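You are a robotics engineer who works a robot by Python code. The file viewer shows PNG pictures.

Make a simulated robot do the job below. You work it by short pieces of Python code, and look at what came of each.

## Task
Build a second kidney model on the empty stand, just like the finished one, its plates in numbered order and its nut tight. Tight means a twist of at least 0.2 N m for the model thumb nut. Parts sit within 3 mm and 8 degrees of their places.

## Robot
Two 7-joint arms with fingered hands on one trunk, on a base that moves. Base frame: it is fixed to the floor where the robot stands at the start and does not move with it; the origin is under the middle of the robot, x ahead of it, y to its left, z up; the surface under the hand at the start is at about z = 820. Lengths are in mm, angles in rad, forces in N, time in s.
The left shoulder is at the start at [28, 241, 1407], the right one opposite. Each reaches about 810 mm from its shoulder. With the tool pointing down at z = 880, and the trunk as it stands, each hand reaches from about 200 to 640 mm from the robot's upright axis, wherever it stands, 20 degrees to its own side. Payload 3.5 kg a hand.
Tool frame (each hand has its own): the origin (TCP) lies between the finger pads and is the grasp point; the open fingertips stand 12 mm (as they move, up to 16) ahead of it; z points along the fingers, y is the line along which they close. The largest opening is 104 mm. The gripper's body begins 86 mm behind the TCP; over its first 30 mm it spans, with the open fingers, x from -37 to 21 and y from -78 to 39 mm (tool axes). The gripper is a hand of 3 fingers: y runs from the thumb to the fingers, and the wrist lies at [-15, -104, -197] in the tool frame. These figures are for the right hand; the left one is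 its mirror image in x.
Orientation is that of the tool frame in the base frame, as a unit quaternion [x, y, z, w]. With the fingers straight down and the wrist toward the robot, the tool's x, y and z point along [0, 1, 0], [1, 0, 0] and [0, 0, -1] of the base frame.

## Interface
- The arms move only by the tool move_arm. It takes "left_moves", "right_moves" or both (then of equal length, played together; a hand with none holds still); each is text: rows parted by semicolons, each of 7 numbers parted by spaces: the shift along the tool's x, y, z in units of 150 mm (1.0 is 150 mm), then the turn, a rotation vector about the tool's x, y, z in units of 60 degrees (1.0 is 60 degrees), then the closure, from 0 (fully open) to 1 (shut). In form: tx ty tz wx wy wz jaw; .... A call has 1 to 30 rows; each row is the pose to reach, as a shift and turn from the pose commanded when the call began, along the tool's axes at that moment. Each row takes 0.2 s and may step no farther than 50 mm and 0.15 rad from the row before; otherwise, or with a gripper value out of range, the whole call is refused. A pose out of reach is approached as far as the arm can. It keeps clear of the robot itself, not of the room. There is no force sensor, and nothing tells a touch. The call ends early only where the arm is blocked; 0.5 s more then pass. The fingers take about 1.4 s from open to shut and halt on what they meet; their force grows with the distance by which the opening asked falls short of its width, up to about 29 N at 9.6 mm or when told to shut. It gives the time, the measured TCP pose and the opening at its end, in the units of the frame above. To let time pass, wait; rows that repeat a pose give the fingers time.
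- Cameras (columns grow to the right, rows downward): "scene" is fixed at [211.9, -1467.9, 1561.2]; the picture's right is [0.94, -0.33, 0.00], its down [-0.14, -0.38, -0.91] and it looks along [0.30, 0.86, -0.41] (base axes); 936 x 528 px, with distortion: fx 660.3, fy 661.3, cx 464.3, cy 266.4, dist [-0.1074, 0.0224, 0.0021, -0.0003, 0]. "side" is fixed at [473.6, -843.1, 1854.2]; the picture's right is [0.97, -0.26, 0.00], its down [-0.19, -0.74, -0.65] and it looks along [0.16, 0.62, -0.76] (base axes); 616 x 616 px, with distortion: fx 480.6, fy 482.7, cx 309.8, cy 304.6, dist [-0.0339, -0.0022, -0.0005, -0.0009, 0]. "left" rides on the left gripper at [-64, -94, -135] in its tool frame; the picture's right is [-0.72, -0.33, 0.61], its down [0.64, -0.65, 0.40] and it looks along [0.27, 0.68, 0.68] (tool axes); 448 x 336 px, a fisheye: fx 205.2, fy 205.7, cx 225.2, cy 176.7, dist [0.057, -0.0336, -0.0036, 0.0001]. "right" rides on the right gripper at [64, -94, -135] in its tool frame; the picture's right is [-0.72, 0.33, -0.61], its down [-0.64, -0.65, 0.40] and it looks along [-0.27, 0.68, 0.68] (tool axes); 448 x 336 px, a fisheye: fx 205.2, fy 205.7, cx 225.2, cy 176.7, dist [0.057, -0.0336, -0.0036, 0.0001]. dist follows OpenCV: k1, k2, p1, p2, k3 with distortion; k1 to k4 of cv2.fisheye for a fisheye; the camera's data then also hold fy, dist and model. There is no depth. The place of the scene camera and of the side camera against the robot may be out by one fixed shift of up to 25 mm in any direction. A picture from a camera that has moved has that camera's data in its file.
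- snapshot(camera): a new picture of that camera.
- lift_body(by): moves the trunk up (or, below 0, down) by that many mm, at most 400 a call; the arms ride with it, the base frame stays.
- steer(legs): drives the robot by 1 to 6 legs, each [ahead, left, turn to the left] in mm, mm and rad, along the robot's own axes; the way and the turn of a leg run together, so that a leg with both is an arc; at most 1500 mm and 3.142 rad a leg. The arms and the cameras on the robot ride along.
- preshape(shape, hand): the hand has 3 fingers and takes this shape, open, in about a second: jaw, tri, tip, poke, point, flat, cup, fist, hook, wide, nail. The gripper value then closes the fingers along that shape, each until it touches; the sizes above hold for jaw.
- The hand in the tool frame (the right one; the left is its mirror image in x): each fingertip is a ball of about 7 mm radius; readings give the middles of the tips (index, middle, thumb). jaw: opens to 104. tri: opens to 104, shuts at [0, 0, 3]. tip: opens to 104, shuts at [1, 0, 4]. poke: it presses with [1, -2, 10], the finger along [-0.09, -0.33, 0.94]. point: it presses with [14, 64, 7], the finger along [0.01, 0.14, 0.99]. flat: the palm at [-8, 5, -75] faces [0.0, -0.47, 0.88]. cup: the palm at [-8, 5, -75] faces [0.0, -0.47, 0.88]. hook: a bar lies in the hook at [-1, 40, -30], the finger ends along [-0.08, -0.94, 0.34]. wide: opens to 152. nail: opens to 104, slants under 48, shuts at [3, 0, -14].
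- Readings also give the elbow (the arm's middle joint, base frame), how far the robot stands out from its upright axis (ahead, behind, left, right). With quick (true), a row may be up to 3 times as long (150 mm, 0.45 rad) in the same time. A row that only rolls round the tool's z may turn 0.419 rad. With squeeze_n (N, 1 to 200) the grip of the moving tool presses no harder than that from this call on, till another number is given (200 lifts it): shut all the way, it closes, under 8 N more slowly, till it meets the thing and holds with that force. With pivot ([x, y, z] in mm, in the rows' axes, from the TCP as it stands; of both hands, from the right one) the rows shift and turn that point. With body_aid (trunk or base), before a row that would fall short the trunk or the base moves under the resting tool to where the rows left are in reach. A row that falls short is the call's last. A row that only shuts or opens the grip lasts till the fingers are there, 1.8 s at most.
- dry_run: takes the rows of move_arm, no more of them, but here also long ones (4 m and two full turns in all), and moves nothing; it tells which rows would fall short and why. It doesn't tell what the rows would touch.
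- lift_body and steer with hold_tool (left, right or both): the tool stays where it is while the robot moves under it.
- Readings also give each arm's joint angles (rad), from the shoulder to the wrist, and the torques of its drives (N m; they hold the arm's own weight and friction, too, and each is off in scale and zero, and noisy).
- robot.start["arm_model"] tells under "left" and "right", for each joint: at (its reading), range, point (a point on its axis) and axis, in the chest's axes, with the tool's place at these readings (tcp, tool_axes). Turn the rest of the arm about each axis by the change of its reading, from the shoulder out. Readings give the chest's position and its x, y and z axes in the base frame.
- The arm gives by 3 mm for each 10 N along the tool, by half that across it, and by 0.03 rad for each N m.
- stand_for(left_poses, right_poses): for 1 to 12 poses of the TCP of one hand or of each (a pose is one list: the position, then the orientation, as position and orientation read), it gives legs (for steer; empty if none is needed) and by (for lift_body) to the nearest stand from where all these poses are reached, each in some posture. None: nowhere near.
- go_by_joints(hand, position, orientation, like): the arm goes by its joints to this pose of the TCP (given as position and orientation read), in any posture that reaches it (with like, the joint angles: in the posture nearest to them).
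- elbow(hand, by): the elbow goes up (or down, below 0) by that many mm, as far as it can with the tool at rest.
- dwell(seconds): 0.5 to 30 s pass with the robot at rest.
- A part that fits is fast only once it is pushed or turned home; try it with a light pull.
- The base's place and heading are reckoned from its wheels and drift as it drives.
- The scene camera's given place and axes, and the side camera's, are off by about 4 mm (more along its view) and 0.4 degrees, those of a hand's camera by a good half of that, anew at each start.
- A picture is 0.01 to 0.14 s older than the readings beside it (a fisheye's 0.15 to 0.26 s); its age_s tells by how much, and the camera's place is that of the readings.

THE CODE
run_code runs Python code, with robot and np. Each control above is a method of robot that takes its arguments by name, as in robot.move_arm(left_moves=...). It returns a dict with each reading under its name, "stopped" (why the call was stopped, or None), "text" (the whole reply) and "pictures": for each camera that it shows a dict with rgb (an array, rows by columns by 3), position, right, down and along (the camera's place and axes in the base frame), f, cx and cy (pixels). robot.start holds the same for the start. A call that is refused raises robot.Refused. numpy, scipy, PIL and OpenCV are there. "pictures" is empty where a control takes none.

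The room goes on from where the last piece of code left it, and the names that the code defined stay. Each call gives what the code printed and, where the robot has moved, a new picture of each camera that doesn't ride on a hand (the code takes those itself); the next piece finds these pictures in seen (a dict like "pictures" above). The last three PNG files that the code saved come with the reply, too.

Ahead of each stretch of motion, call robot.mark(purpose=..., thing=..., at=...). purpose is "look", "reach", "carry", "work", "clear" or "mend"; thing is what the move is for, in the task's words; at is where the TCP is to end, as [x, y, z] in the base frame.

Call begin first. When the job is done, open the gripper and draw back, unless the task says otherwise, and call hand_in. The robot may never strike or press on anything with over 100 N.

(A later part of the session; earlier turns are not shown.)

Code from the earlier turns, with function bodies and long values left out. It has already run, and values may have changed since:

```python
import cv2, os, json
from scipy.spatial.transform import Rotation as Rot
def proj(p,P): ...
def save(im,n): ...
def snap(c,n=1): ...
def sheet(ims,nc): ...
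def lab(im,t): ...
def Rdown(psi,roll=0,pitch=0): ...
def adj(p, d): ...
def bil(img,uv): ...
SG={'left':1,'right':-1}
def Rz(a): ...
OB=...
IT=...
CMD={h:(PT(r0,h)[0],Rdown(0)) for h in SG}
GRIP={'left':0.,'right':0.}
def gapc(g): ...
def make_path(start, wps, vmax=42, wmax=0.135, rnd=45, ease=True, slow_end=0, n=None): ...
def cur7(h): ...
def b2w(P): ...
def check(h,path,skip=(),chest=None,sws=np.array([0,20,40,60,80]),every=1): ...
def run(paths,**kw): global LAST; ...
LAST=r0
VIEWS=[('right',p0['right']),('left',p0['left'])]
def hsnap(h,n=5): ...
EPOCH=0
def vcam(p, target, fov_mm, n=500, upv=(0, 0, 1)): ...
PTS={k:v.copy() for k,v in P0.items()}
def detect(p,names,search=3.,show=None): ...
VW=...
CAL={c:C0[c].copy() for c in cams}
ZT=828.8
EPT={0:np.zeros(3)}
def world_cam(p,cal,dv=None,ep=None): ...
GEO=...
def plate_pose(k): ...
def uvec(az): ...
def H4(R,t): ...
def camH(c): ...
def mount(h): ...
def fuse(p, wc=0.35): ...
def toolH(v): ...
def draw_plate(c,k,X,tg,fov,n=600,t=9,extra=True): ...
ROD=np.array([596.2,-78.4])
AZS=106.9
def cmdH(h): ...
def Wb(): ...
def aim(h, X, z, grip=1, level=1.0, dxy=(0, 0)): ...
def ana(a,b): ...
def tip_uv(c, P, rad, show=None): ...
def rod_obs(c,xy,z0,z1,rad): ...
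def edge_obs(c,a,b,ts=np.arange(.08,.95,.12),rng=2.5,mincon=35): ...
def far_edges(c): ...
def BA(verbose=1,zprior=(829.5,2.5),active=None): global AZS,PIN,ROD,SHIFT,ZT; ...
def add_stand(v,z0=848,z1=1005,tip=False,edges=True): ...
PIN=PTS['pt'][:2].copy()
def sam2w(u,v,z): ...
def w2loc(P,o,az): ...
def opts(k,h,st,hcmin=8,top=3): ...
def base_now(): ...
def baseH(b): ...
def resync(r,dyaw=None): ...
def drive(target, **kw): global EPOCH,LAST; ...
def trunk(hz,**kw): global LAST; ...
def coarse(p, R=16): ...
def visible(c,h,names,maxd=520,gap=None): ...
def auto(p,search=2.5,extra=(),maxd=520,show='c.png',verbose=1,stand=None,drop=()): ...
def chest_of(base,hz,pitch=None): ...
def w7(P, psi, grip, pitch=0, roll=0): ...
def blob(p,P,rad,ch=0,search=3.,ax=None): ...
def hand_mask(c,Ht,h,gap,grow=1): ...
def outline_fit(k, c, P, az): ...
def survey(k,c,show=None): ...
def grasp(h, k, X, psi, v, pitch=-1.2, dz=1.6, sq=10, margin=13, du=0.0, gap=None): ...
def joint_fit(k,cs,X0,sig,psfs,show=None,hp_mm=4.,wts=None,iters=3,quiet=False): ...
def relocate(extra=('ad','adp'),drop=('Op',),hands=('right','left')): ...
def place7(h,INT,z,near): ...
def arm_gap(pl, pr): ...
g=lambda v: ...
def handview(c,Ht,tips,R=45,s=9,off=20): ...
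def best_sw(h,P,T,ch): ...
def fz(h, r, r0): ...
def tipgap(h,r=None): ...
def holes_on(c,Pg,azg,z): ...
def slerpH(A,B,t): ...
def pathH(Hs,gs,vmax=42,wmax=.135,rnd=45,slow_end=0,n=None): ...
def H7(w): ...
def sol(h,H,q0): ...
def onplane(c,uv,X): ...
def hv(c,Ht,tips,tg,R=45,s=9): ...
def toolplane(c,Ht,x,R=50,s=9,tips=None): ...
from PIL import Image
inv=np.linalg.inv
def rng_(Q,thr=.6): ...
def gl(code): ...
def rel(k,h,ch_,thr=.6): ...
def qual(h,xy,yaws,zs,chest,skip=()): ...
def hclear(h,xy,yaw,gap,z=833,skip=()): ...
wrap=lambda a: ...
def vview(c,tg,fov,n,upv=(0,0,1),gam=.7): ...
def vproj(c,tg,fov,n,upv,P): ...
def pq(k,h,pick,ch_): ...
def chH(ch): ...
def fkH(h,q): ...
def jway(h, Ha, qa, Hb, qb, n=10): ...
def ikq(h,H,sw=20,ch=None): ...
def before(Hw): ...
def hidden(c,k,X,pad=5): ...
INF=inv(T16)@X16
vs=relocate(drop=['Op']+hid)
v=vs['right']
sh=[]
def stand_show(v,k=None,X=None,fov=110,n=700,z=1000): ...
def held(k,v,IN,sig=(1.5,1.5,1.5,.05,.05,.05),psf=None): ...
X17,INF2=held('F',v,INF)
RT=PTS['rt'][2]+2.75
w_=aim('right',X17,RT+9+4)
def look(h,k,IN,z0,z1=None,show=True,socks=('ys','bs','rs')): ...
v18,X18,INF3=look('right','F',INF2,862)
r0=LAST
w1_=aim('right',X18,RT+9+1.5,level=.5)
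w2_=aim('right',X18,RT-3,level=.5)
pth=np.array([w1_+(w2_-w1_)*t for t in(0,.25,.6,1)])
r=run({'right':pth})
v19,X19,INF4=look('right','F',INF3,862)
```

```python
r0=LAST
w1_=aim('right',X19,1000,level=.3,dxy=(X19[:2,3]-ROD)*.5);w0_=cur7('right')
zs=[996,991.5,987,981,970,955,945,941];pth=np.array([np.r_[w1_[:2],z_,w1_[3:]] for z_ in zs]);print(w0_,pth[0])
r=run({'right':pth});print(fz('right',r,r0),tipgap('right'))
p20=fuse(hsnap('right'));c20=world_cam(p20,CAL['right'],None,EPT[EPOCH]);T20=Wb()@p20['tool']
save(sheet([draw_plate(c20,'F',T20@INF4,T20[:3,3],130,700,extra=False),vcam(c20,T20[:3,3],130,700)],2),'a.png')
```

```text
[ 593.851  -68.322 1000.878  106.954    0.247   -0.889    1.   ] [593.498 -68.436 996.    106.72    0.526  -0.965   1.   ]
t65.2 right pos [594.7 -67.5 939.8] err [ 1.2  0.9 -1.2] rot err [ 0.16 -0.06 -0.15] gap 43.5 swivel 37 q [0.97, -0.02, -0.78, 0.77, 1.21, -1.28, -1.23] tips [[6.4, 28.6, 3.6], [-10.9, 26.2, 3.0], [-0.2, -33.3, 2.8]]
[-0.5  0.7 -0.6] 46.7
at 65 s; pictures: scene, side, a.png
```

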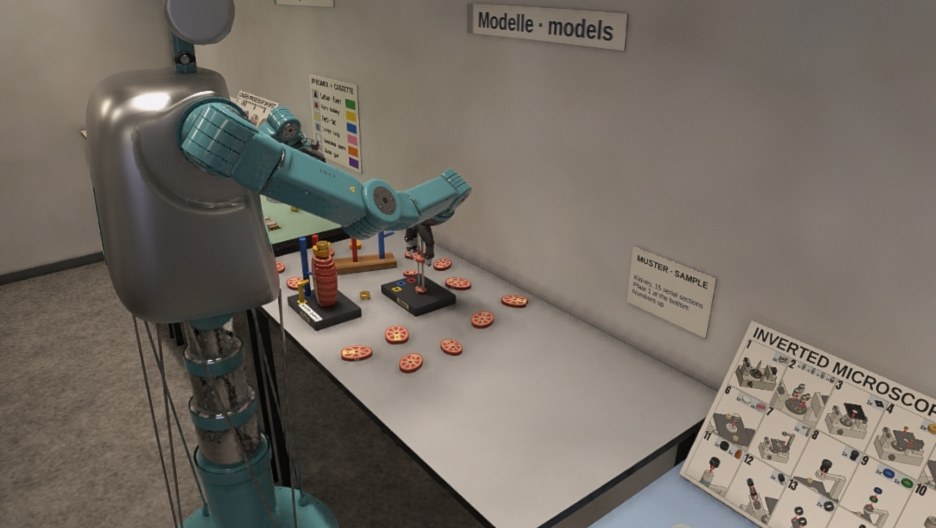

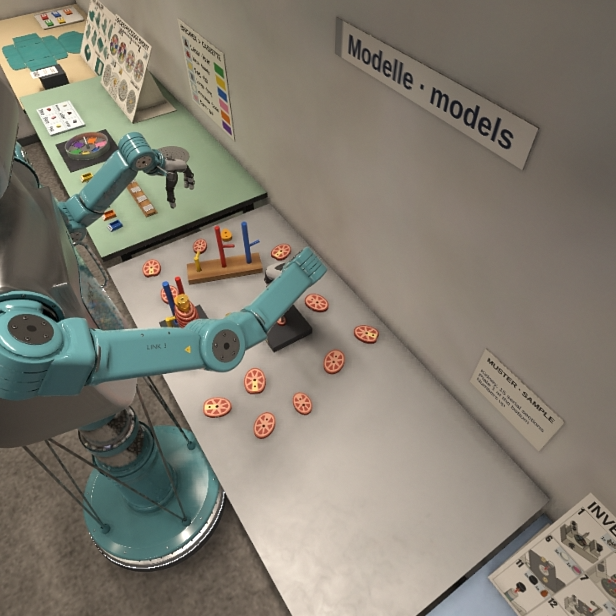

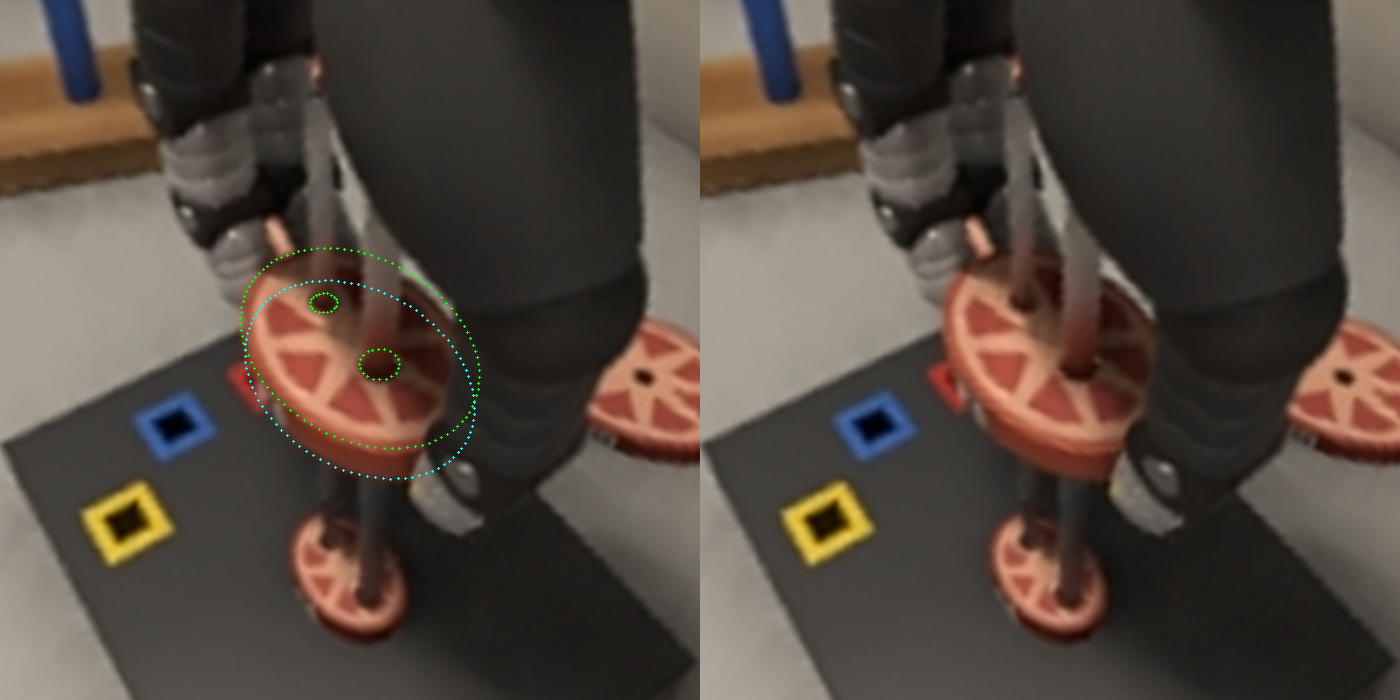

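```python
def label_pt(k):
    az=np.degrees(np.arctan2(*(PTS[k+'p']-PTS[k])[1::-1])) if k!='O' else IT[k][2]
    n=uvec(az+90);P=PTS[k]+uvec(az)*GEO[k][2]+n*GEO[k][1]/2-[0,0,4.5];return P,n
def allcams():
    out=[]
    for i,(h,p) in enumerate(VIEWS):
        if h not in SG or 'read' not in p: 
            continue
        v=[v for v in VW if v['p'] is p];e=p.get('epoch',0)
        out.append((i,h,v[0]['c'] if v else world_cam(p,CAL[h],None,EPT[e] if e else None)))
    return out
AC=allcams();print(len(AC),len(VIEWS))
def label_views(k,n=5,cs=None):
    P,nn=label_pt(k);L_=[]
    for i,h,c in cs or AC:
        d=c['position']-P;D_=np.linalg.norm(d);u,v=proj(c,P)
        if not(np.hypot(u-224,v-172)<222 and 3<v<333): continue
        Ht=camH(c)@inv(mount(h))
        if hand_mask(c,Ht,h,60)[int(v),int(u)] and -d@c['along']>0 and (u>250)==(h=='right'): continue
        L_.append((max(d@nn/D_,0)/D_**2*(1.5 if h=='right' else 1),i,h,c,D_,np.degrees(np.arccos(d@nn/D_))))
    L_.sort(key=lambda x:-x[0]);keep=[]
    for x in L_:
        if all(np.linalg.norm(x[3]['position']-y[3]['position'])>4 for y in keep): keep.append(x)
    return [lab(vcam(c,P,45,280),'%s %d%s %dmm %d'%(k,i,h[0],D_,a)) for s,i,h,c,D_,a in keep[:n]]
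ims=[]
for k in 'MHAO':
    q=label_views(k);ims+=q+[np.zeros((280,280,3),np.uint8)]*(5-len(q))
save(sheet(ims,5),'a.png')
```

```text
40 42
at 65 s; pictures: a.png
```

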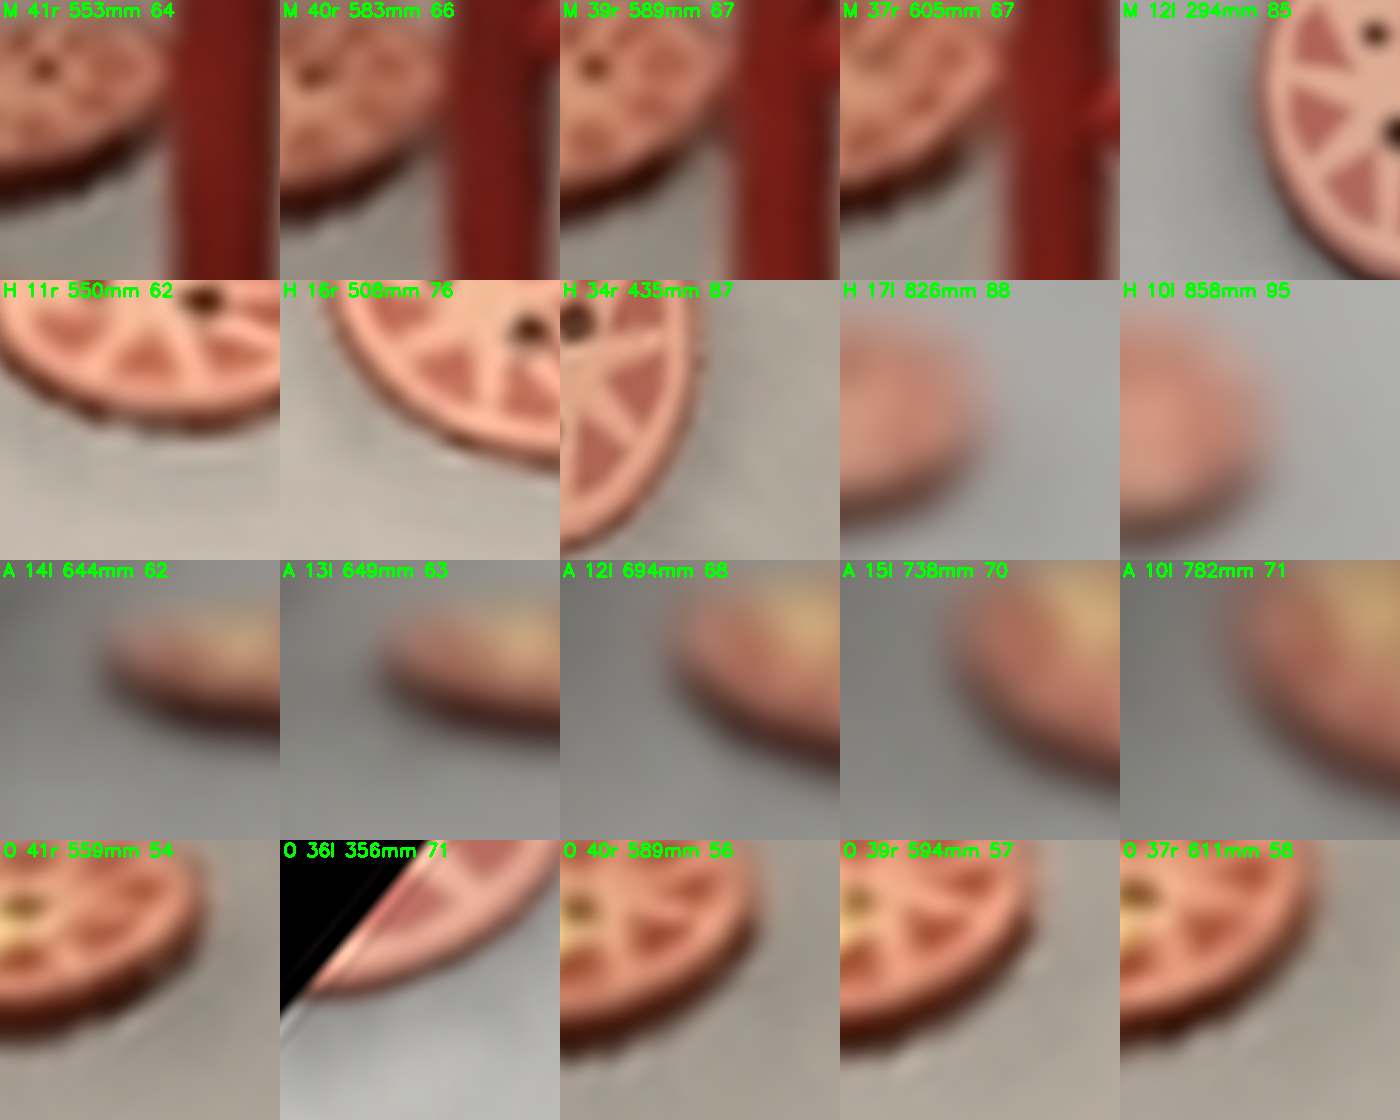

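```python
def azof(k): return float(np.degrees(np.arctan2(*(PTS[k+'p']-PTS[k])[1::-1])))
def width(k,psi,az=None):
    g_=np.radians(psi-(azof(k) if az is None else az));return float(np.hypot(GEO[k][0]*np.cos(g_),GEO[k][1]*np.sin(g_)))
def hover7(h,k,psi,z=858,margin=14,pitch=.4):
    C=PTS[k]+uvec(azof(k))*GEO[k][2];P=C+Rdown(psi)[:,0]*1.2*-SG[h];P[2]=z
    return w7(P,psi,gapc(min(width(k,psi)+margin,104)),pitch)
def away(h,gap,z=1055,n=2):
    w=cur7(h);w[6]=gapc(gap);up=w.copy();up[2]=z;return np.array([w]*n),up
hj=hover7('right','J',54);op,up_=away('right',72)
mid=hj.copy();mid[2]=960;mid[:2]=hj[:2]*.85+up_[:2]*.15;mid[3]=60
up2=up_.copy();up2[2]=1065
pr_=np.vstack([op,make_path(op[-1],[up2,mid,hj],rnd=40)])
hm=hover7('left','M',64);pl_=make_path(cur7('left'),[hm],n=8)
pl_=np.vstack([[cur7('left')]*(len(pr_)-len(pl_)),pl_])
check('right',pr_);check('left',pl_[-9:],every=2)
```

```text
0 [593, -68, 941, 107] d559 hand 8 rod mar [0.17, 0.29, 0.39, 0.46, 0.49] arm [129, 133, 137, 142, 146] torso 142
1 [593, -68, 941, 107] d559 hand 8 rod mar [0.17, 0.29, 0.39, 0.46, 0.49] arm [129, 133, 137, 142, 146] torso 142
2 [593, -68, 957, 107] d553 hand 20 rod mar [0.17, 0.3, 0.41, 0.48, 0.52] arm [139, 143, 148, 153, 158] torso 148
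3 [593, -68, 987, 107] d544 hand 21 rod mar [0.17, 0.31, 0.43, 0.52, 0.55] arm [158, 162, 168, 174, 180] torso 157
4 [593, -68, 1026, 107] d534 hand 27 rod mar [0.17, 0.32, 0.45, 0.54, 0.59] arm [186, 190, 197, 204, 211] torso 166
5 [586, -88, 1054, 103] d507 hand 45 rod mar [0.2, 0.35, 0.53, 0.65, 0.71] arm [202, 219, 227, 236, 244] torso 184
6 [573, -123, 1041, 96] d470 hand 24 rod mar [0.17, 0.34, 0.55, 0.78, 0.87] arm [203, 215, 239, 250, 259] torso 204
7 [561, -157, 1025, 89] d437 hand 34 rod mar [0.17, 0.35, 0.57, 0.82, 0.87] arm [179, 190, 222, 267, 277] torso 215
8 [548, -192, 1010, 82] d407 hand 63 rod mar [0.18, 0.36, 0.59, 0.72, 0.72] arm [160, 171, 205, 257, 299] torso 190
9 [536, -226, 995, 75] d381 hand 91 rod mar [0.2, 0.39, 0.6, 0.6, 0.6] arm [152, 164, 196, 247, 306] torso 169
10 [523, -260, 979, 69] d359 hand 126 rod mar [0.23, 0.42, 0.5, 0.5, 0.5] arm [153, 167, 198, 245, 293] torso 152
11 [511, -293, 960, 62] d345 hand 145 stand mar [0.29, 0.44, 0.44, 0.44, 0.44] arm [164, 181, 209, 249, 276] torso 140
12 [503, -315, 929, 58] d348 hand 144 stand mar [0.38, 0.45, 0.45, 0.45, 0.45] arm [178, 193, 212, 236, 248] torso 135
13 [497, -330, 893, 56] d364 hand 125 table mar [0.39, 0.52, 0.52, 0.52, 0.52] arm [174, 182, 193, 205, 216] torso 135
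14 [494, -340, 869, 55] d377 hand 102 table mar [0.38, 0.58, 0.58, 0.58, 0.58] arm [163, 169, 176, 185, 195] torso 135
15 [492, -344, 858, 54] d383 hand 91 table mar [0.38, 0.61, 0.61, 0.61, 0.61] arm [158, 162, 168, 176, 186] torso 135
0 [396, 304, 1028, 55] d311 hand 124 red mar [0.24, 0.21, 0.25, 0.3, 0.3] arm [135, 145, 158, 218, 270] torso 218
2 [399, 304, 996, 57] d327 hand 113 table2 mar [0.35, 0.31, 0.33, 0.36, 0.36] arm [136, 145, 152, 207, 244] torso 221
4 [405, 303, 940, 60] d360 hand 66 table2 mar [0.43, 0.48, 0.47, 0.5, 0.5] arm [138, 148, 146, 190, 202] torso 225
6 [411, 303, 885, 63] d398 hand 35 red mar [0.42, 0.63, 0.6, 0.61, 0.67] arm [127, 147, 143, 159, 162] torso 229
8 [414, 303, 858, 64] d418 hand 17 red mar [0.42, 0.67, 0.66, 0.67, 0.71] arm [122, 133, 139, 143, 145] torso 228
at 65 s; pictures: none, as the robot has not moved
```

```python
m0=up2.copy();m0[:2]=up2[:2]*.7+hj[:2]*.3;m0[2]=1050;m0[3]=92
pr_=np.vstack([op,make_path(op[-1],[up2,m0,mid,hj],rnd=40)]);pl_=make_path(cur7('left'),[hm],n=9);pl_=np.vstack([[cur7('left')]*(len(pr_)-len(pl_)),pl_])
n1=5
robot.mark(purpose='clear',thing='plate 2',at=[float(x) for x in up2[:3]])
def run2(paths,n1,mark,**kw):
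    # one flowing stretch with a change of mark on the way
    raise NotImplementedError
r=run({'right':pr_[:n1+1]}) if False else None
robot.mark(purpose='reach',thing='plate 3',at=[float(x) for x in hm[:3]]) if False else None
r=run({'right':pr_,'left':pl_})
pl21=fuse(hsnap('left'));pr21=fuse(hsnap('right'))
Image.fromarray(np.hstack([cv2.resize(p_['rgb'],None,fx=2,fy=2,interpolation=cv2.INTER_CUBIC) for p_ in(pl21,pr21)])).save('a.png')
```

```text
t69.9 right pos [ 493.9 -343.   855.5] err [ 1.8  1.4 -2.5] rot err [ 0.36 -0.12  0.09] gap 81.9 swivel 57 q [-0.03, 0.74, -0.42, 1.89, 0.81, -0.85, -0.3] tips [[6.1, 46.5, 4.2], [-11.3, 46.5, 3.9], [-0.2, -47.5, 3.1]]
t69.9 left pos [415.  301.  858.5] err [ 1.3 -1.9  0.5] rot err [-0.11 -0.18 -0.29] gap 75.6 swivel 20 q [0.0, 0.28, 0.1, 1.74, -0.21, -1.3, 0.91] tips [[-5.8, 44.1, 4.0], [11.2, 43.6, 4.5], [0.4, -44.5, 3.3]]
at 70 s; pictures: scene, side, a.png
```

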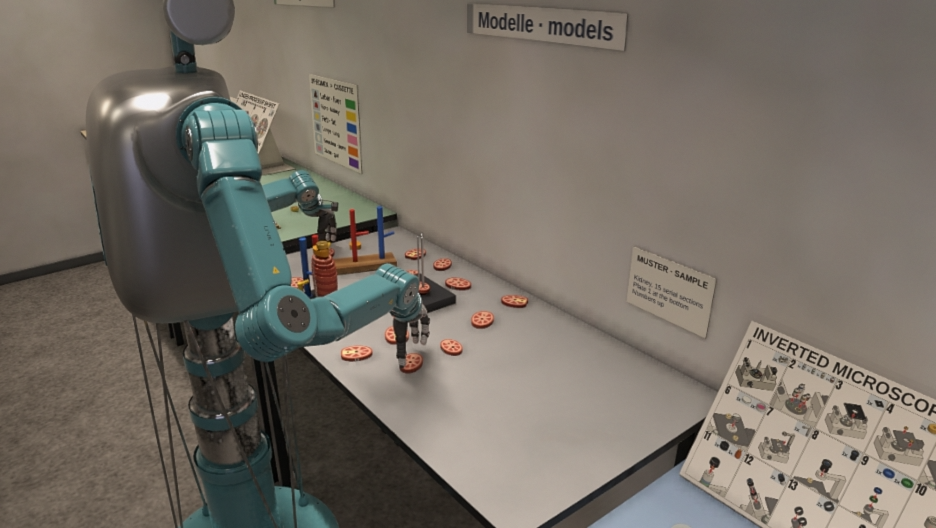

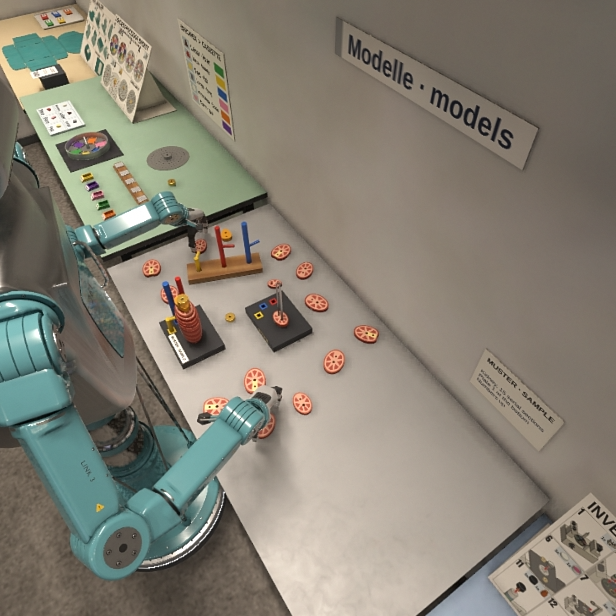

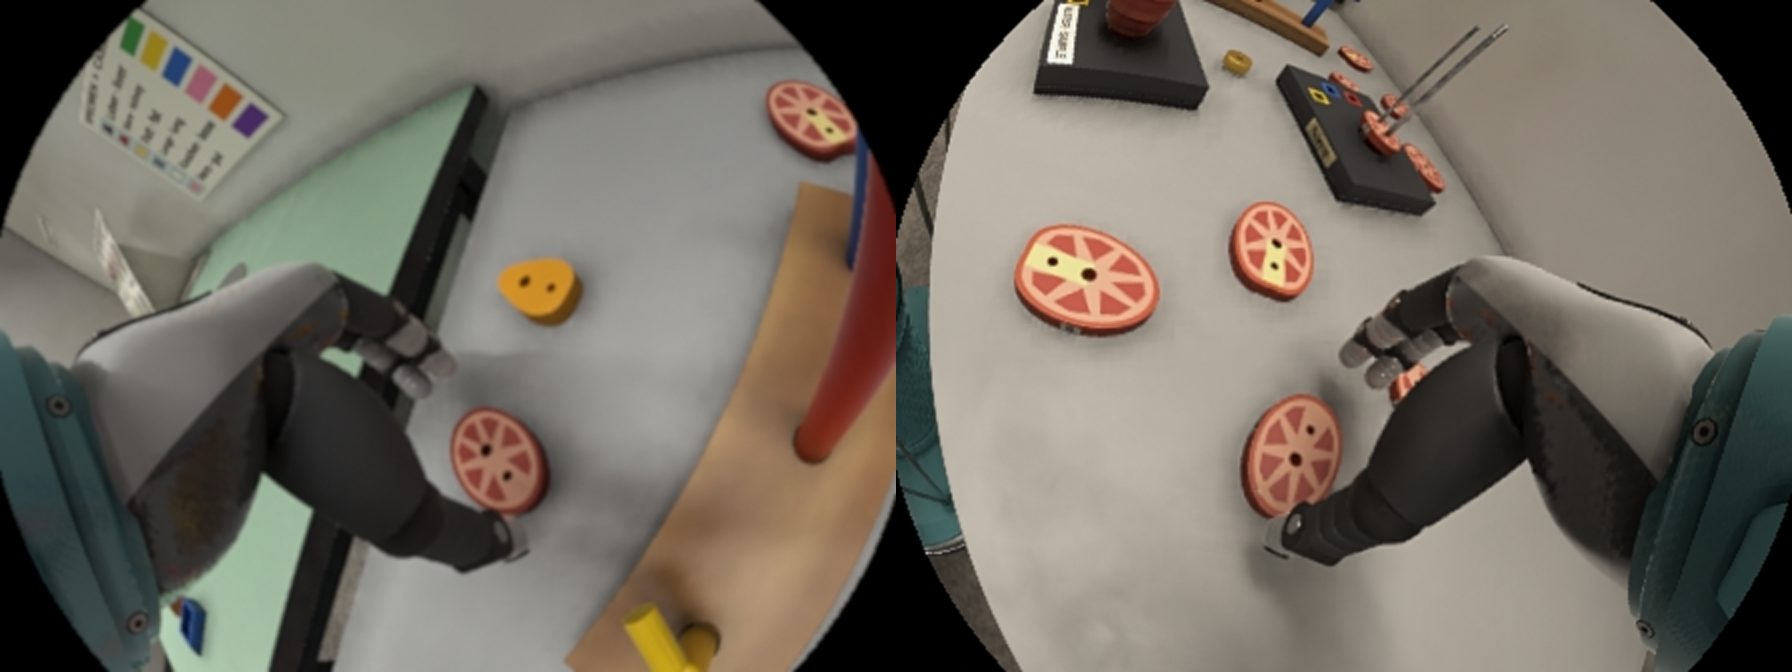

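```python
vl=auto(pl21,extra=('ad','adp'),drop=['Op'],show='b.png',verbose=0,maxd=480)
vr=auto(pr21,extra=(),drop=['Op','H','Hp'],show='c.png',verbose=2,maxd=480)
sh=[];XM=survey('M',vl['c'],sh);XJ=survey('J',vr['c'],sh)
for k_,c_ in(('M',vl['c']),('J',vr['c']),('K',vr['c'])): sh.append(vview(c_,label_pt(k_)[0],45,500))
sh.append(vview(vr['c'],np.r_[ROD,858],70,500))
save(sheet(sh,4),'a.png')
print(toolH(vl)[:3,3]-b2w(CMD['left'][0]),toolH(vr)[:3,3]-b2w(CMD['right'][0]))
```

```text
ZT 829.47+-0.59 rms 0.50 rod [ 596.95  -79.31 1004.75] az 107.9 sp 18.05 stand z 844.20 cal {'l': [2.4, -1.6, 4.4], 'r': [0.0, 0.4, 0.3]}
30 left dv [0.08 0.14 0.44] [ 0.01 -0.01 -0.01] n 4 0 0 rms 0.22 {}
31 right dv [ 0.04  0.36 -0.12] [ 0.02 -0.03  0.03] n 6 0 0 rms 0.31 {}
epochs {2: ([0.9, -1.9], 0.05), 3: ([1.1, -0.4], -0.16)}
M spacing 18.09 az -103.9 [415.75 307.05 829.47] size [59.5 42.1  5.   0. ] err 0.12 n 68
J spacing 18.04 az 53.6 [ 490.2  -351.03  829.47] size [66.6 45.8  4.7  0. ] err 0.28 n 63
[ 0.75  -0.981  0.451] [ 1.105  0.856 -1.943]
at 70 s; pictures: b.png, c.png, a.png
```

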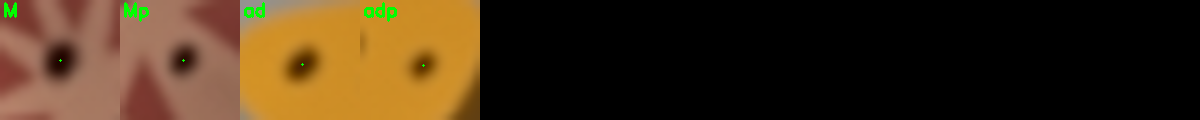

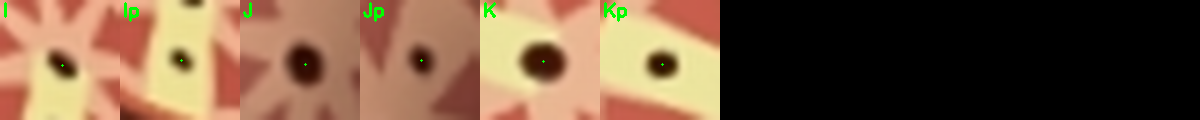

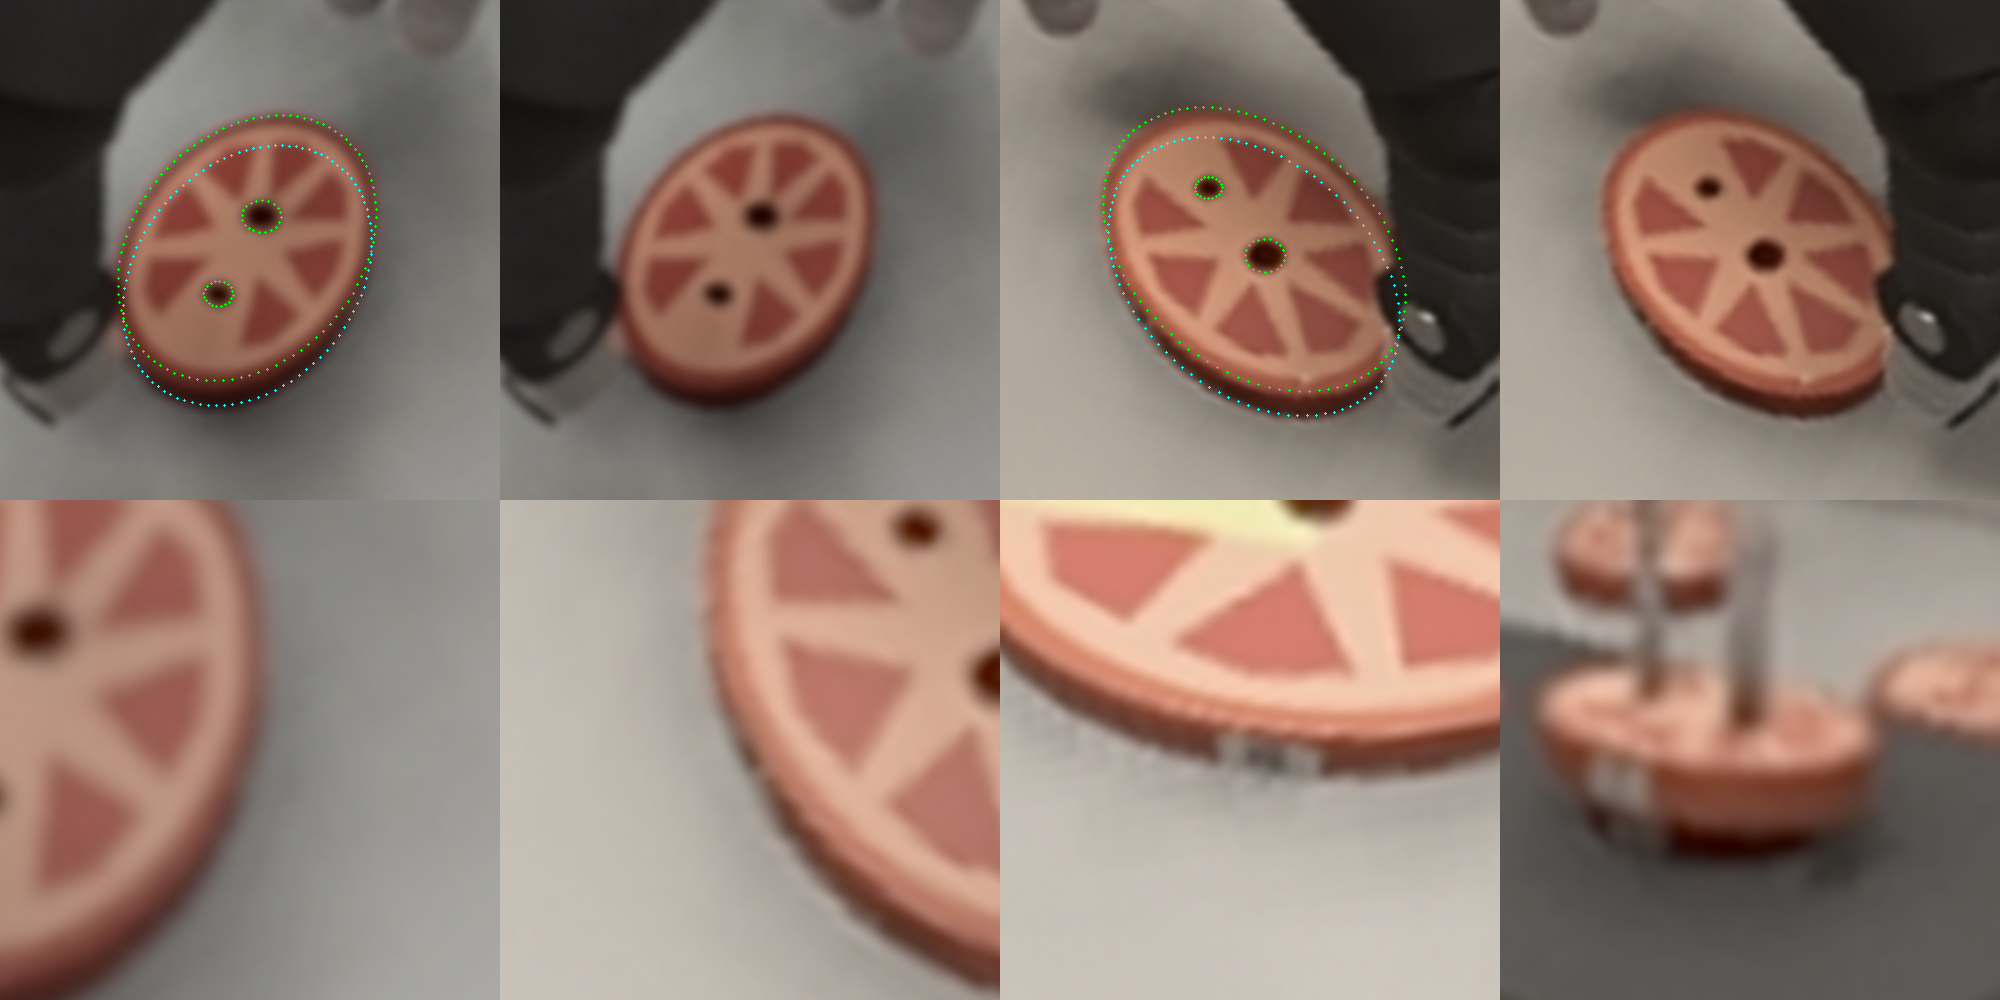

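```python
def band(c,k,X=None):
    X=plate_pose(k) if X is None else X;t=np.linspace(.8,5.4,80);a,b,o_=GEO[k][0]/2,GEO[k][1]/2,GEO[k][2];out=[]
    prof=[]
    for d_ in np.arange(0,6,.5):
        P=np.c_[o_+(a-d_)*np.cos(t),(b-d_)*np.sin(t),0*t,0*t+1]@X.T;prof.append(bil(c['rgb'].astype(np.float32),proj(c,P[:,:3])))
    prof=np.array(prof);ref=prof[6:10].max(0);return np.median(prof[2]/ref,0).round(2),np.median(prof[1]/ref,0).round(2)
for j,v_ in enumerate(VW):
    if v_['cam'] not in SG: continue
    for k_ in 'FMJNKAEOICBDHG':
        if k_ in v_['obs'] and k_!='O' and np.linalg.norm(PTS[k_]-v_['c']['position'])<340: print(j,v_['cam'],k_,int(np.linalg.norm(PTS[k_]-v_['c']['position'])),band(v_['c'],k_))
```

```text
Traceback (most recent call last):
  File "code104", line 11, in <module>
    if k_ in v_['obs'] and k_!='O' and np.linalg.norm(PTS[k_]-v_['c']['position'])<340: print(j,v_['cam'],k_,int(np.linalg.norm(PTS[k_]-v_['c']['position'])),band(v_['c'],k_))
                                                                                                                                                              ~~~~^^^^^^^^^^^^
  File "code104", line 6, in band
    P=np.c_[o_+(a-d_)*np.cos(t),(b-d_)*np.sin(t),0*t,0*t+1]@X.T;prof.append(bil(c['rgb'].astype(np.float32),proj(c,P[:,:3])))
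                                                            ^^^
AttributeError: 'tuple' object has no attribute 'T'
at 70 s; pictures: none, as the robot has not moved
```

```python
def poseX(k): return H4(Rz(np.radians(azof(k))),PTS[k])
for j,v_ in enumerate(VW):
    if v_['cam'] not in SG: continue
    for k_ in 'FMJNKAEOICBDHG':
        if k_ in v_['obs'] and k_!='O' and np.linalg.norm(PTS[k_]-v_['c']['position'])<340: print(j,v_['cam'],k_,int(np.linalg.norm(PTS[k_]-v_['c']['position'])),band(v_['c'],k_,poseX(k_)))
```

```text
4 right K 312 (array([0.76, 0.76, 0.76], dtype=float32), array([0.76, 0.79, 0.8 ], dtype=float32))
5 right J 339 (array([0.83, 0.79, 0.75], dtype=float32), array([0.78, 0.73, 0.72], dtype=float32))
5 right K 236 (array([0.75, 0.62, 0.58], dtype=float32), array([0.74, 0.65, 0.66], dtype=float32))
6 right K 223 (array([0.75, 0.61, 0.59], dtype=float32), array([0.75, 0.66, 0.67], dtype=float32))
10 right C 336 (array([0.74, 0.68, 0.68], dtype=float32), array([0.69, 0.65, 0.67], dtype=float32))
10 right G 299 (array([0.72, 0.69, 0.67], dtype=float32), array([0.66, 0.64, 0.64], dtype=float32))
13 left M 291 (array([0.77, 0.74, 0.75], dtype=float32), array([0.72, 0.69, 0.7 ], dtype=float32))
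14 left F 188 (array([0.73, 0.61, 0.59], dtype=float32), array([0.69, 0.55, 0.53], dtype=float32))
14 left E 288 (array([0.79, 0.75, 0.76], dtype=float32), array([0.74, 0.71, 0.71], dtype=float32))
15 left E 277 (array([0.83, 0.8 , 0.8 ], dtype=float32), array([0.78, 0.74, 0.74], dtype=float32))
20 left E 339 (array([0.81, 0.85, 0.87], dtype=float32), array([0.79, 0.84, 0.87], dtype=float32))
20 left C 282 (array([0.81, 0.79, 0.8 ], dtype=float32), array([0.79, 0.76, 0.8 ], dtype=float32))
20 left B 336 (array([0.84, 0.83, 0.84], dtype=float32), array([0.81, 0.82, 0.84], dtype=float32))
21 left C 269 (array([0.79, 0.76, 0.75], dtype=float32), array([0.75, 0.73, 0.76], dtype=float32))
21 left B 324 (array([0.84, 0.83, 0.83], dtype=float32), array([0.81, 0.81, 0.82], dtype=float32))
22 left C 270 (array([0.78, 0.75, 0.76], dtype=float32), array([0.75, 0.7 , 0.73], dtype=float32))
22 left B 324 (array([0.85, 0.83, 0.84], dtype=float32), array([0.81, 0.81, 0.82], dtype=float32))
23 left C 271 (array([0.78, 0.75, 0.76], dtype=float32), array([0.73, 0.7 , 0.74], dtype=float32))
23 left B 325 (array([0.85, 0.83, 0.84], dtype=float32), array([0.81, 0.81, 0.82], dtype=float32))
24 left C 285 (array([0.79, 0.77, 0.77], dtype=float32), array([0.76, 0.74, 0.77], dtype=float32))
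24 left B 338 (array([0.84, 0.82, 0.85], dtype=float32), array([0.81, 0.81, 0.84], dtype=float32))
24 left G 240 (array([0.82, 0.9 , 0.92], dtype=float32), array([0.78, 0.91, 0.92], dtype=float32))
28 right I 329 (array([0.78, 0.73, 0.73], dtype=float32), array([0.75, 0.72, 0.73], dtype=float32))
29 right I 316 (array([0.81, 0.76, 0.76], dtype=float32), array([0.77, 0.74, 0.75], dtype=float32))
30 left M 199 (array([0.71, 0.63, 0.63], dtype=float32), array([0.68, 0.58, 0.63], dtype=float32))
31 right J 194 (array([0.77, 0.63, 0.6 ], dtype=float32), array([0.73, 0.61, 0.61], dtype=float32))
31 right K 196 (array([0.78, 0.59, 0.55], dtype=float32), array([0.76, 0.61, 0.59], dtype=float32))
31 right I 251 (array([0.76, 0.69, 0.68], dtype=float32), array([0.75, 0.75, 0.77], dtype=float32))
at 70 s; pictures: none, as the robot has not moved
```

```python
def rimcol(c,k,X):
    a,b,o_=GEO[k][0]/2,GEO[k][1]/2,GEO[k][2];t=np.linspace(0,6.28,90);P=(np.c_[o_+a*np.cos(t),b*np.sin(t),0*t-4.5,0*t+1]@X.T)[:,:3];n=np.c_[np.cos(t)/a,np.sin(t)/b,0*t]@X[:3,:3].T;n/=np.linalg.norm(n,axis=1)[:,None]
    d=c['position']-P;d/=np.linalg.norm(d,axis=1)[:,None];s=(n*d).sum(1);m=s>s.max()*.85;col=np.median(bil(c['rgb'].astype(np.float32),proj(c,P[m])),0)
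    face=bil(c['rgb'].astype(np.float32),proj(c,(np.array([[9,0,0,1.]])@X.T)[:,:3]))[0]
    return col.round(0),(col[1]/col[0]).round(2),(col[2]/col[0]).round(2),round(float(9*s.max()*c['f']/np.linalg.norm(c['position']-X[:3,3])),1)
ims=[]
for j,k_ in((14,'F'),(30,'M'),(21,'C'),(21,'B'),(15,'E'),(31,'J'),(31,'I'),(5,'K')):
    c_=VW[j]['c'];print(j,VW[j]['cam'],k_,rimcol(c_,k_,poseX(k_)));ims.append(lab(vview(c_,PTS[k_]+uvec(azof(k_))*GEO[k_][2],85,400),k_))
s2=snap('scene',9);cs_=adj(s2,CAL['scene']);s_=snap('side',9);cd_=adj(s_,CAL['side'])
for k_ in 'HBCA': ims.append(lab(vview(cs_,PTS[k_],100,400),k_));print(k_,rimcol(cs_,k_,poseX(k_)))
save(sheet(ims,4),'a.png')
```

```text
14 left F (array([67., 33., 26.], dtype=float32), np.float32(0.5), np.float32(0.38), 5.0)
30 left M (array([59., 24., 19.], dtype=float32), np.float32(0.4), np.float32(0.32), 4.2)
21 left C (array([58., 23., 20.], dtype=float32), np.float32(0.4), np.float32(0.34), 5.2)
21 left B (array([69., 32., 25.], dtype=float32), np.float32(0.47), np.float32(0.36), 4.8)
15 left E (array([45., 17., 13.], dtype=float32), np.float32(0.38), np.float32(0.29), 5.6)
31 right J (array([70., 30., 21.], dtype=float32), np.float32(0.43), np.float32(0.3), 4.2)
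31 right I (array([84., 38., 29.], dtype=float32), np.float32(0.45), np.float32(0.34), 5.0)
5 right K (array([51., 20., 12.], dtype=float32), np.float32(0.4), np.float32(0.24), 5.2)
H (array([72., 27., 16.], dtype=float32), np.float32(0.37), np.float32(0.22), 3.5)
B (array([74., 27., 15.], dtype=float32), np.float32(0.37), np.float32(0.21), 3.3)
C (array([57., 19., 11.], dtype=float32), np.float32(0.34), np.float32(0.19), 3.1)
A (array([66., 22., 13.], dtype=float32), np.float32(0.33), np.float32(0.2), 3.2)
at 70 s; pictures: a.png
```

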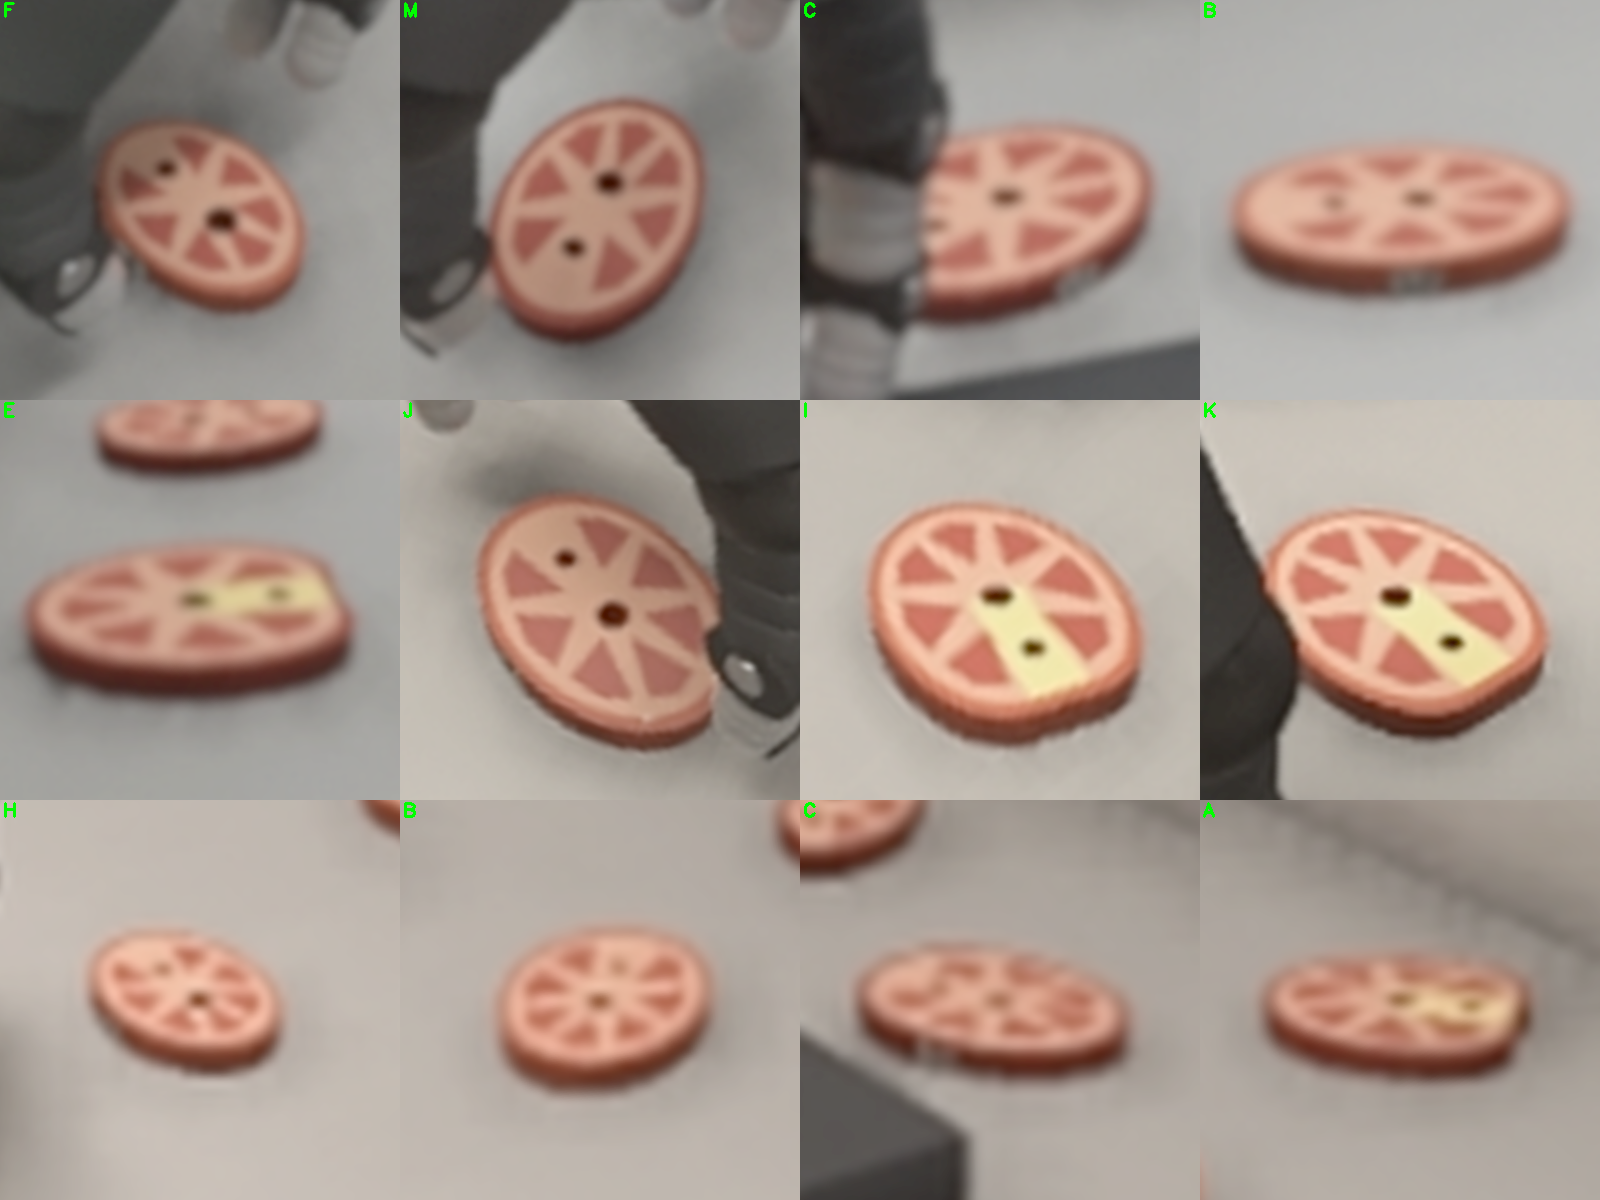

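```python
def down(h,k,X,psi,v,zt,pitch=.4,du=0.,margin=None):
    C=(X@[GEO[k][2]+du,0,0,1])[:3];P=C+Rdown(psi)[:,0]*1.2*-SG[h];P[2]=ZT-9+zt
    err=toolH(v)[:3,3]-b2w(CMD[h][0]);w=w7(P-err*[1,1,.8],psi,GRIP[h] if margin is None else gapc(width(k,psi)+margin),pitch)
    robot.mark(purpose='reach',thing=NAME[k],at=[float(x) for x in w[:3]]);r0=LAST
    r=run({h:make_path(cur7(h),[w],slow_end=3,n=3)});f=fz(h,r,r0);print('force',f);return r0,f
NAME={k:'plate %d'%(i+1) for i,k in enumerate('LFMJNKAEOICBDHG')};NAME['ad']='adrenal gland'
r0,f_=down('left','M',XM,64,vl,13.0)
p22=fuse(hsnap('left'),.15);v22=auto(p22,extra=('ad','adp'),drop=['Op'],show='b.png',verbose=1,maxd=480)
print((inv(toolH(v22))@XM).round(2))
save(vview(v22['c'],PTS['M'],110,700),'a.png')
```

```text
t70.8 left pos [414.6 302.8 834.1] err [ 1.7 -1.3  1. ] rot err [-0.11 -0.18 -0.28] gap 75.6 swivel 21 q [-0.0, 0.28, 0.08, 1.66, -0.22, -1.22, 0.94] tips [[-5.8, 44.1, 4.0], [11.2, 43.6, 4.5], [0.4, -44.5, 3.3]]
force [-1.2 -1.   1.9]
ZT 829.38+-0.59 rms 0.50 rod [ 596.76  -79.39 1004.69] az 107.8 sp 18.05 stand z 844.12 cal {'l': [2.2, -1.5, 4.5], 'r': [-0.1, 0.5, 0.2]}
32 left dv [-1.01  0.71  0.99] [ 0.    0.02 -0.03] n 4 0 0 rms 0.29 {}
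epochs {2: ([0.7, -2.2], 0.06), 3: ([0.8, -0.3], -0.14)}
[[-0.21 -0.98 -0.    1.17]
 [-0.98  0.22 -0.01  4.82]
 [ 0.01  0.   -1.    5.37]
 [ 0.    0.    0.    1.  ]]
at 71 s; pictures: scene, side, b.png, a.png
```

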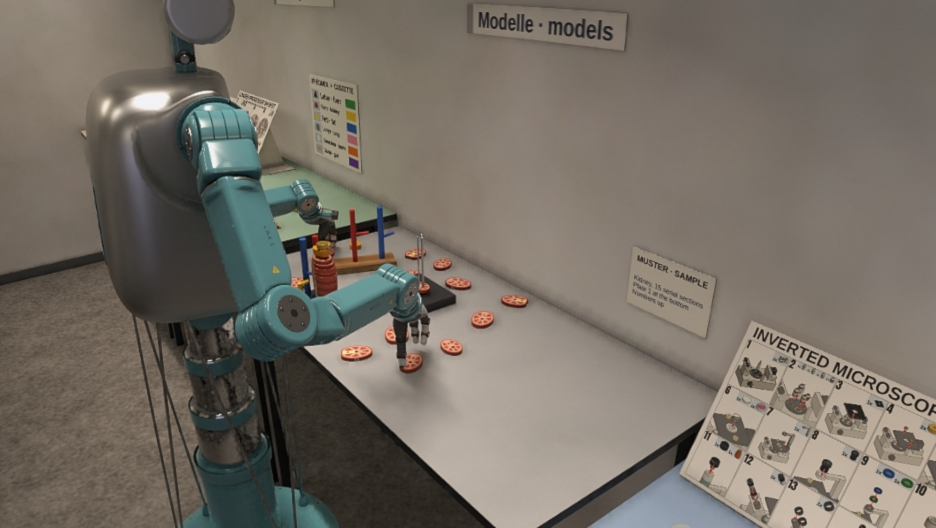

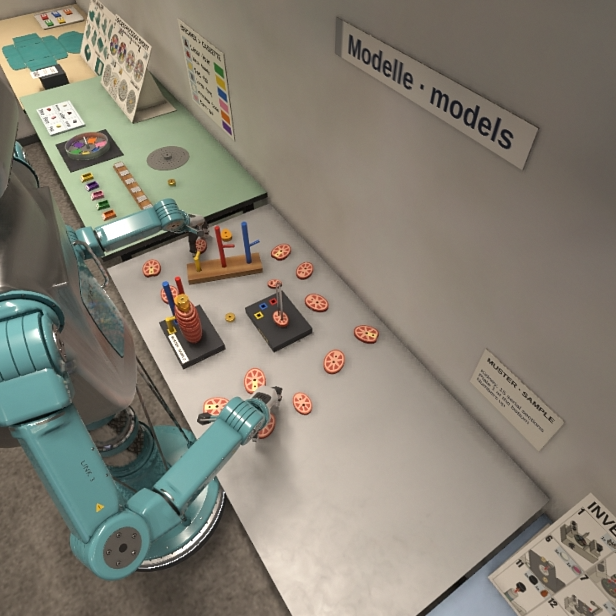

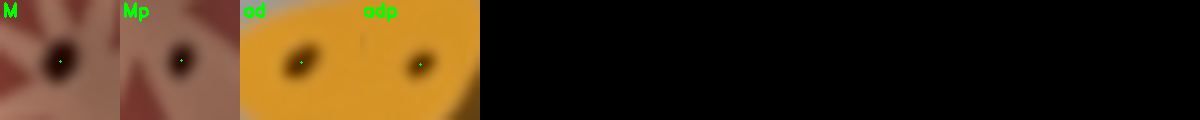

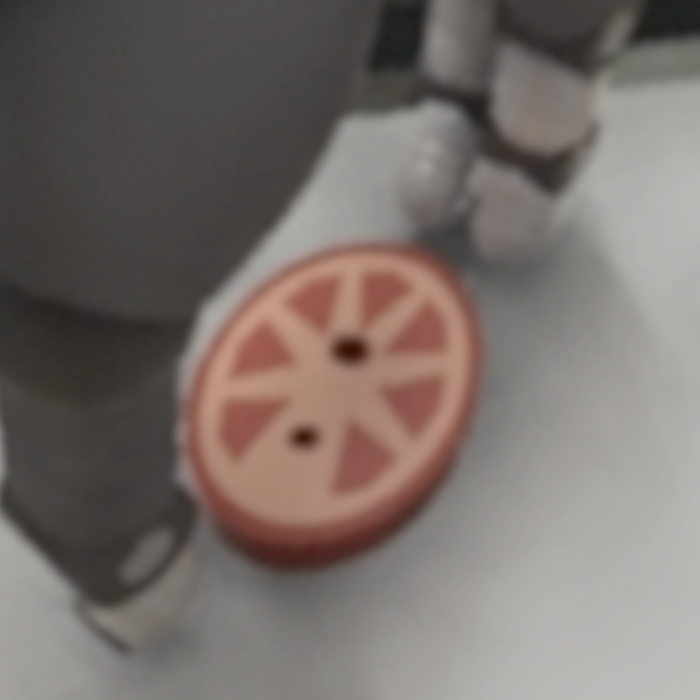

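```python
w=cur7('left');w[2]-=1.2;r1=LAST
r=run({'left':w[None]});print(fz('left',r,r0),fz('left',r,r1))
f_=fz('left',r,r0)
if f_[2]<7:
    w[6]=1;r=run({'left':w[None]},squeeze_n=6);print(fz('left',r,r0),tipgap('left'),width('M',64))
p23=fuse(hsnap('left'),.15);c23=world_cam(p23,CAL['left'],VW[-1]['dv'],EPT[EPOCH])
save(vview(c23,PTS['M'],110,700),'a.png')
```

```text
t71.3 left pos [413.5 304.3 833.1] err [0.6 0.2 1.2] rot err [-0.11 -0.18 -0.28] gap 75.6 swivel 21 q [-0.0, 0.28, 0.08, 1.66, -0.22, -1.22, 0.94] tips [[-5.8, 44.1, 4.0], [11.2, 43.6, 4.5], [0.4, -44.5, 3.3]]
[-1.4 -1.3  2.4] [-0.2 -0.2  0.5]
t72.8 left pos [413.6 304.3 833.3] err [0.7 0.2 1.4] rot err [-0.11 -0.18 -0.28] gap 55.4 swivel 21 q [-0.0, 0.28, 0.08, 1.66, -0.22, -1.22, 0.94] tips [[-6.1, 29.1, 3.8], [11.4, 32.9, 4.2], [0.2, -40.4, 3.2]]
[-0.3 -0.6  1.4] 57.4 58.79264315029137
at 73 s; pictures: scene, side, a.png
```

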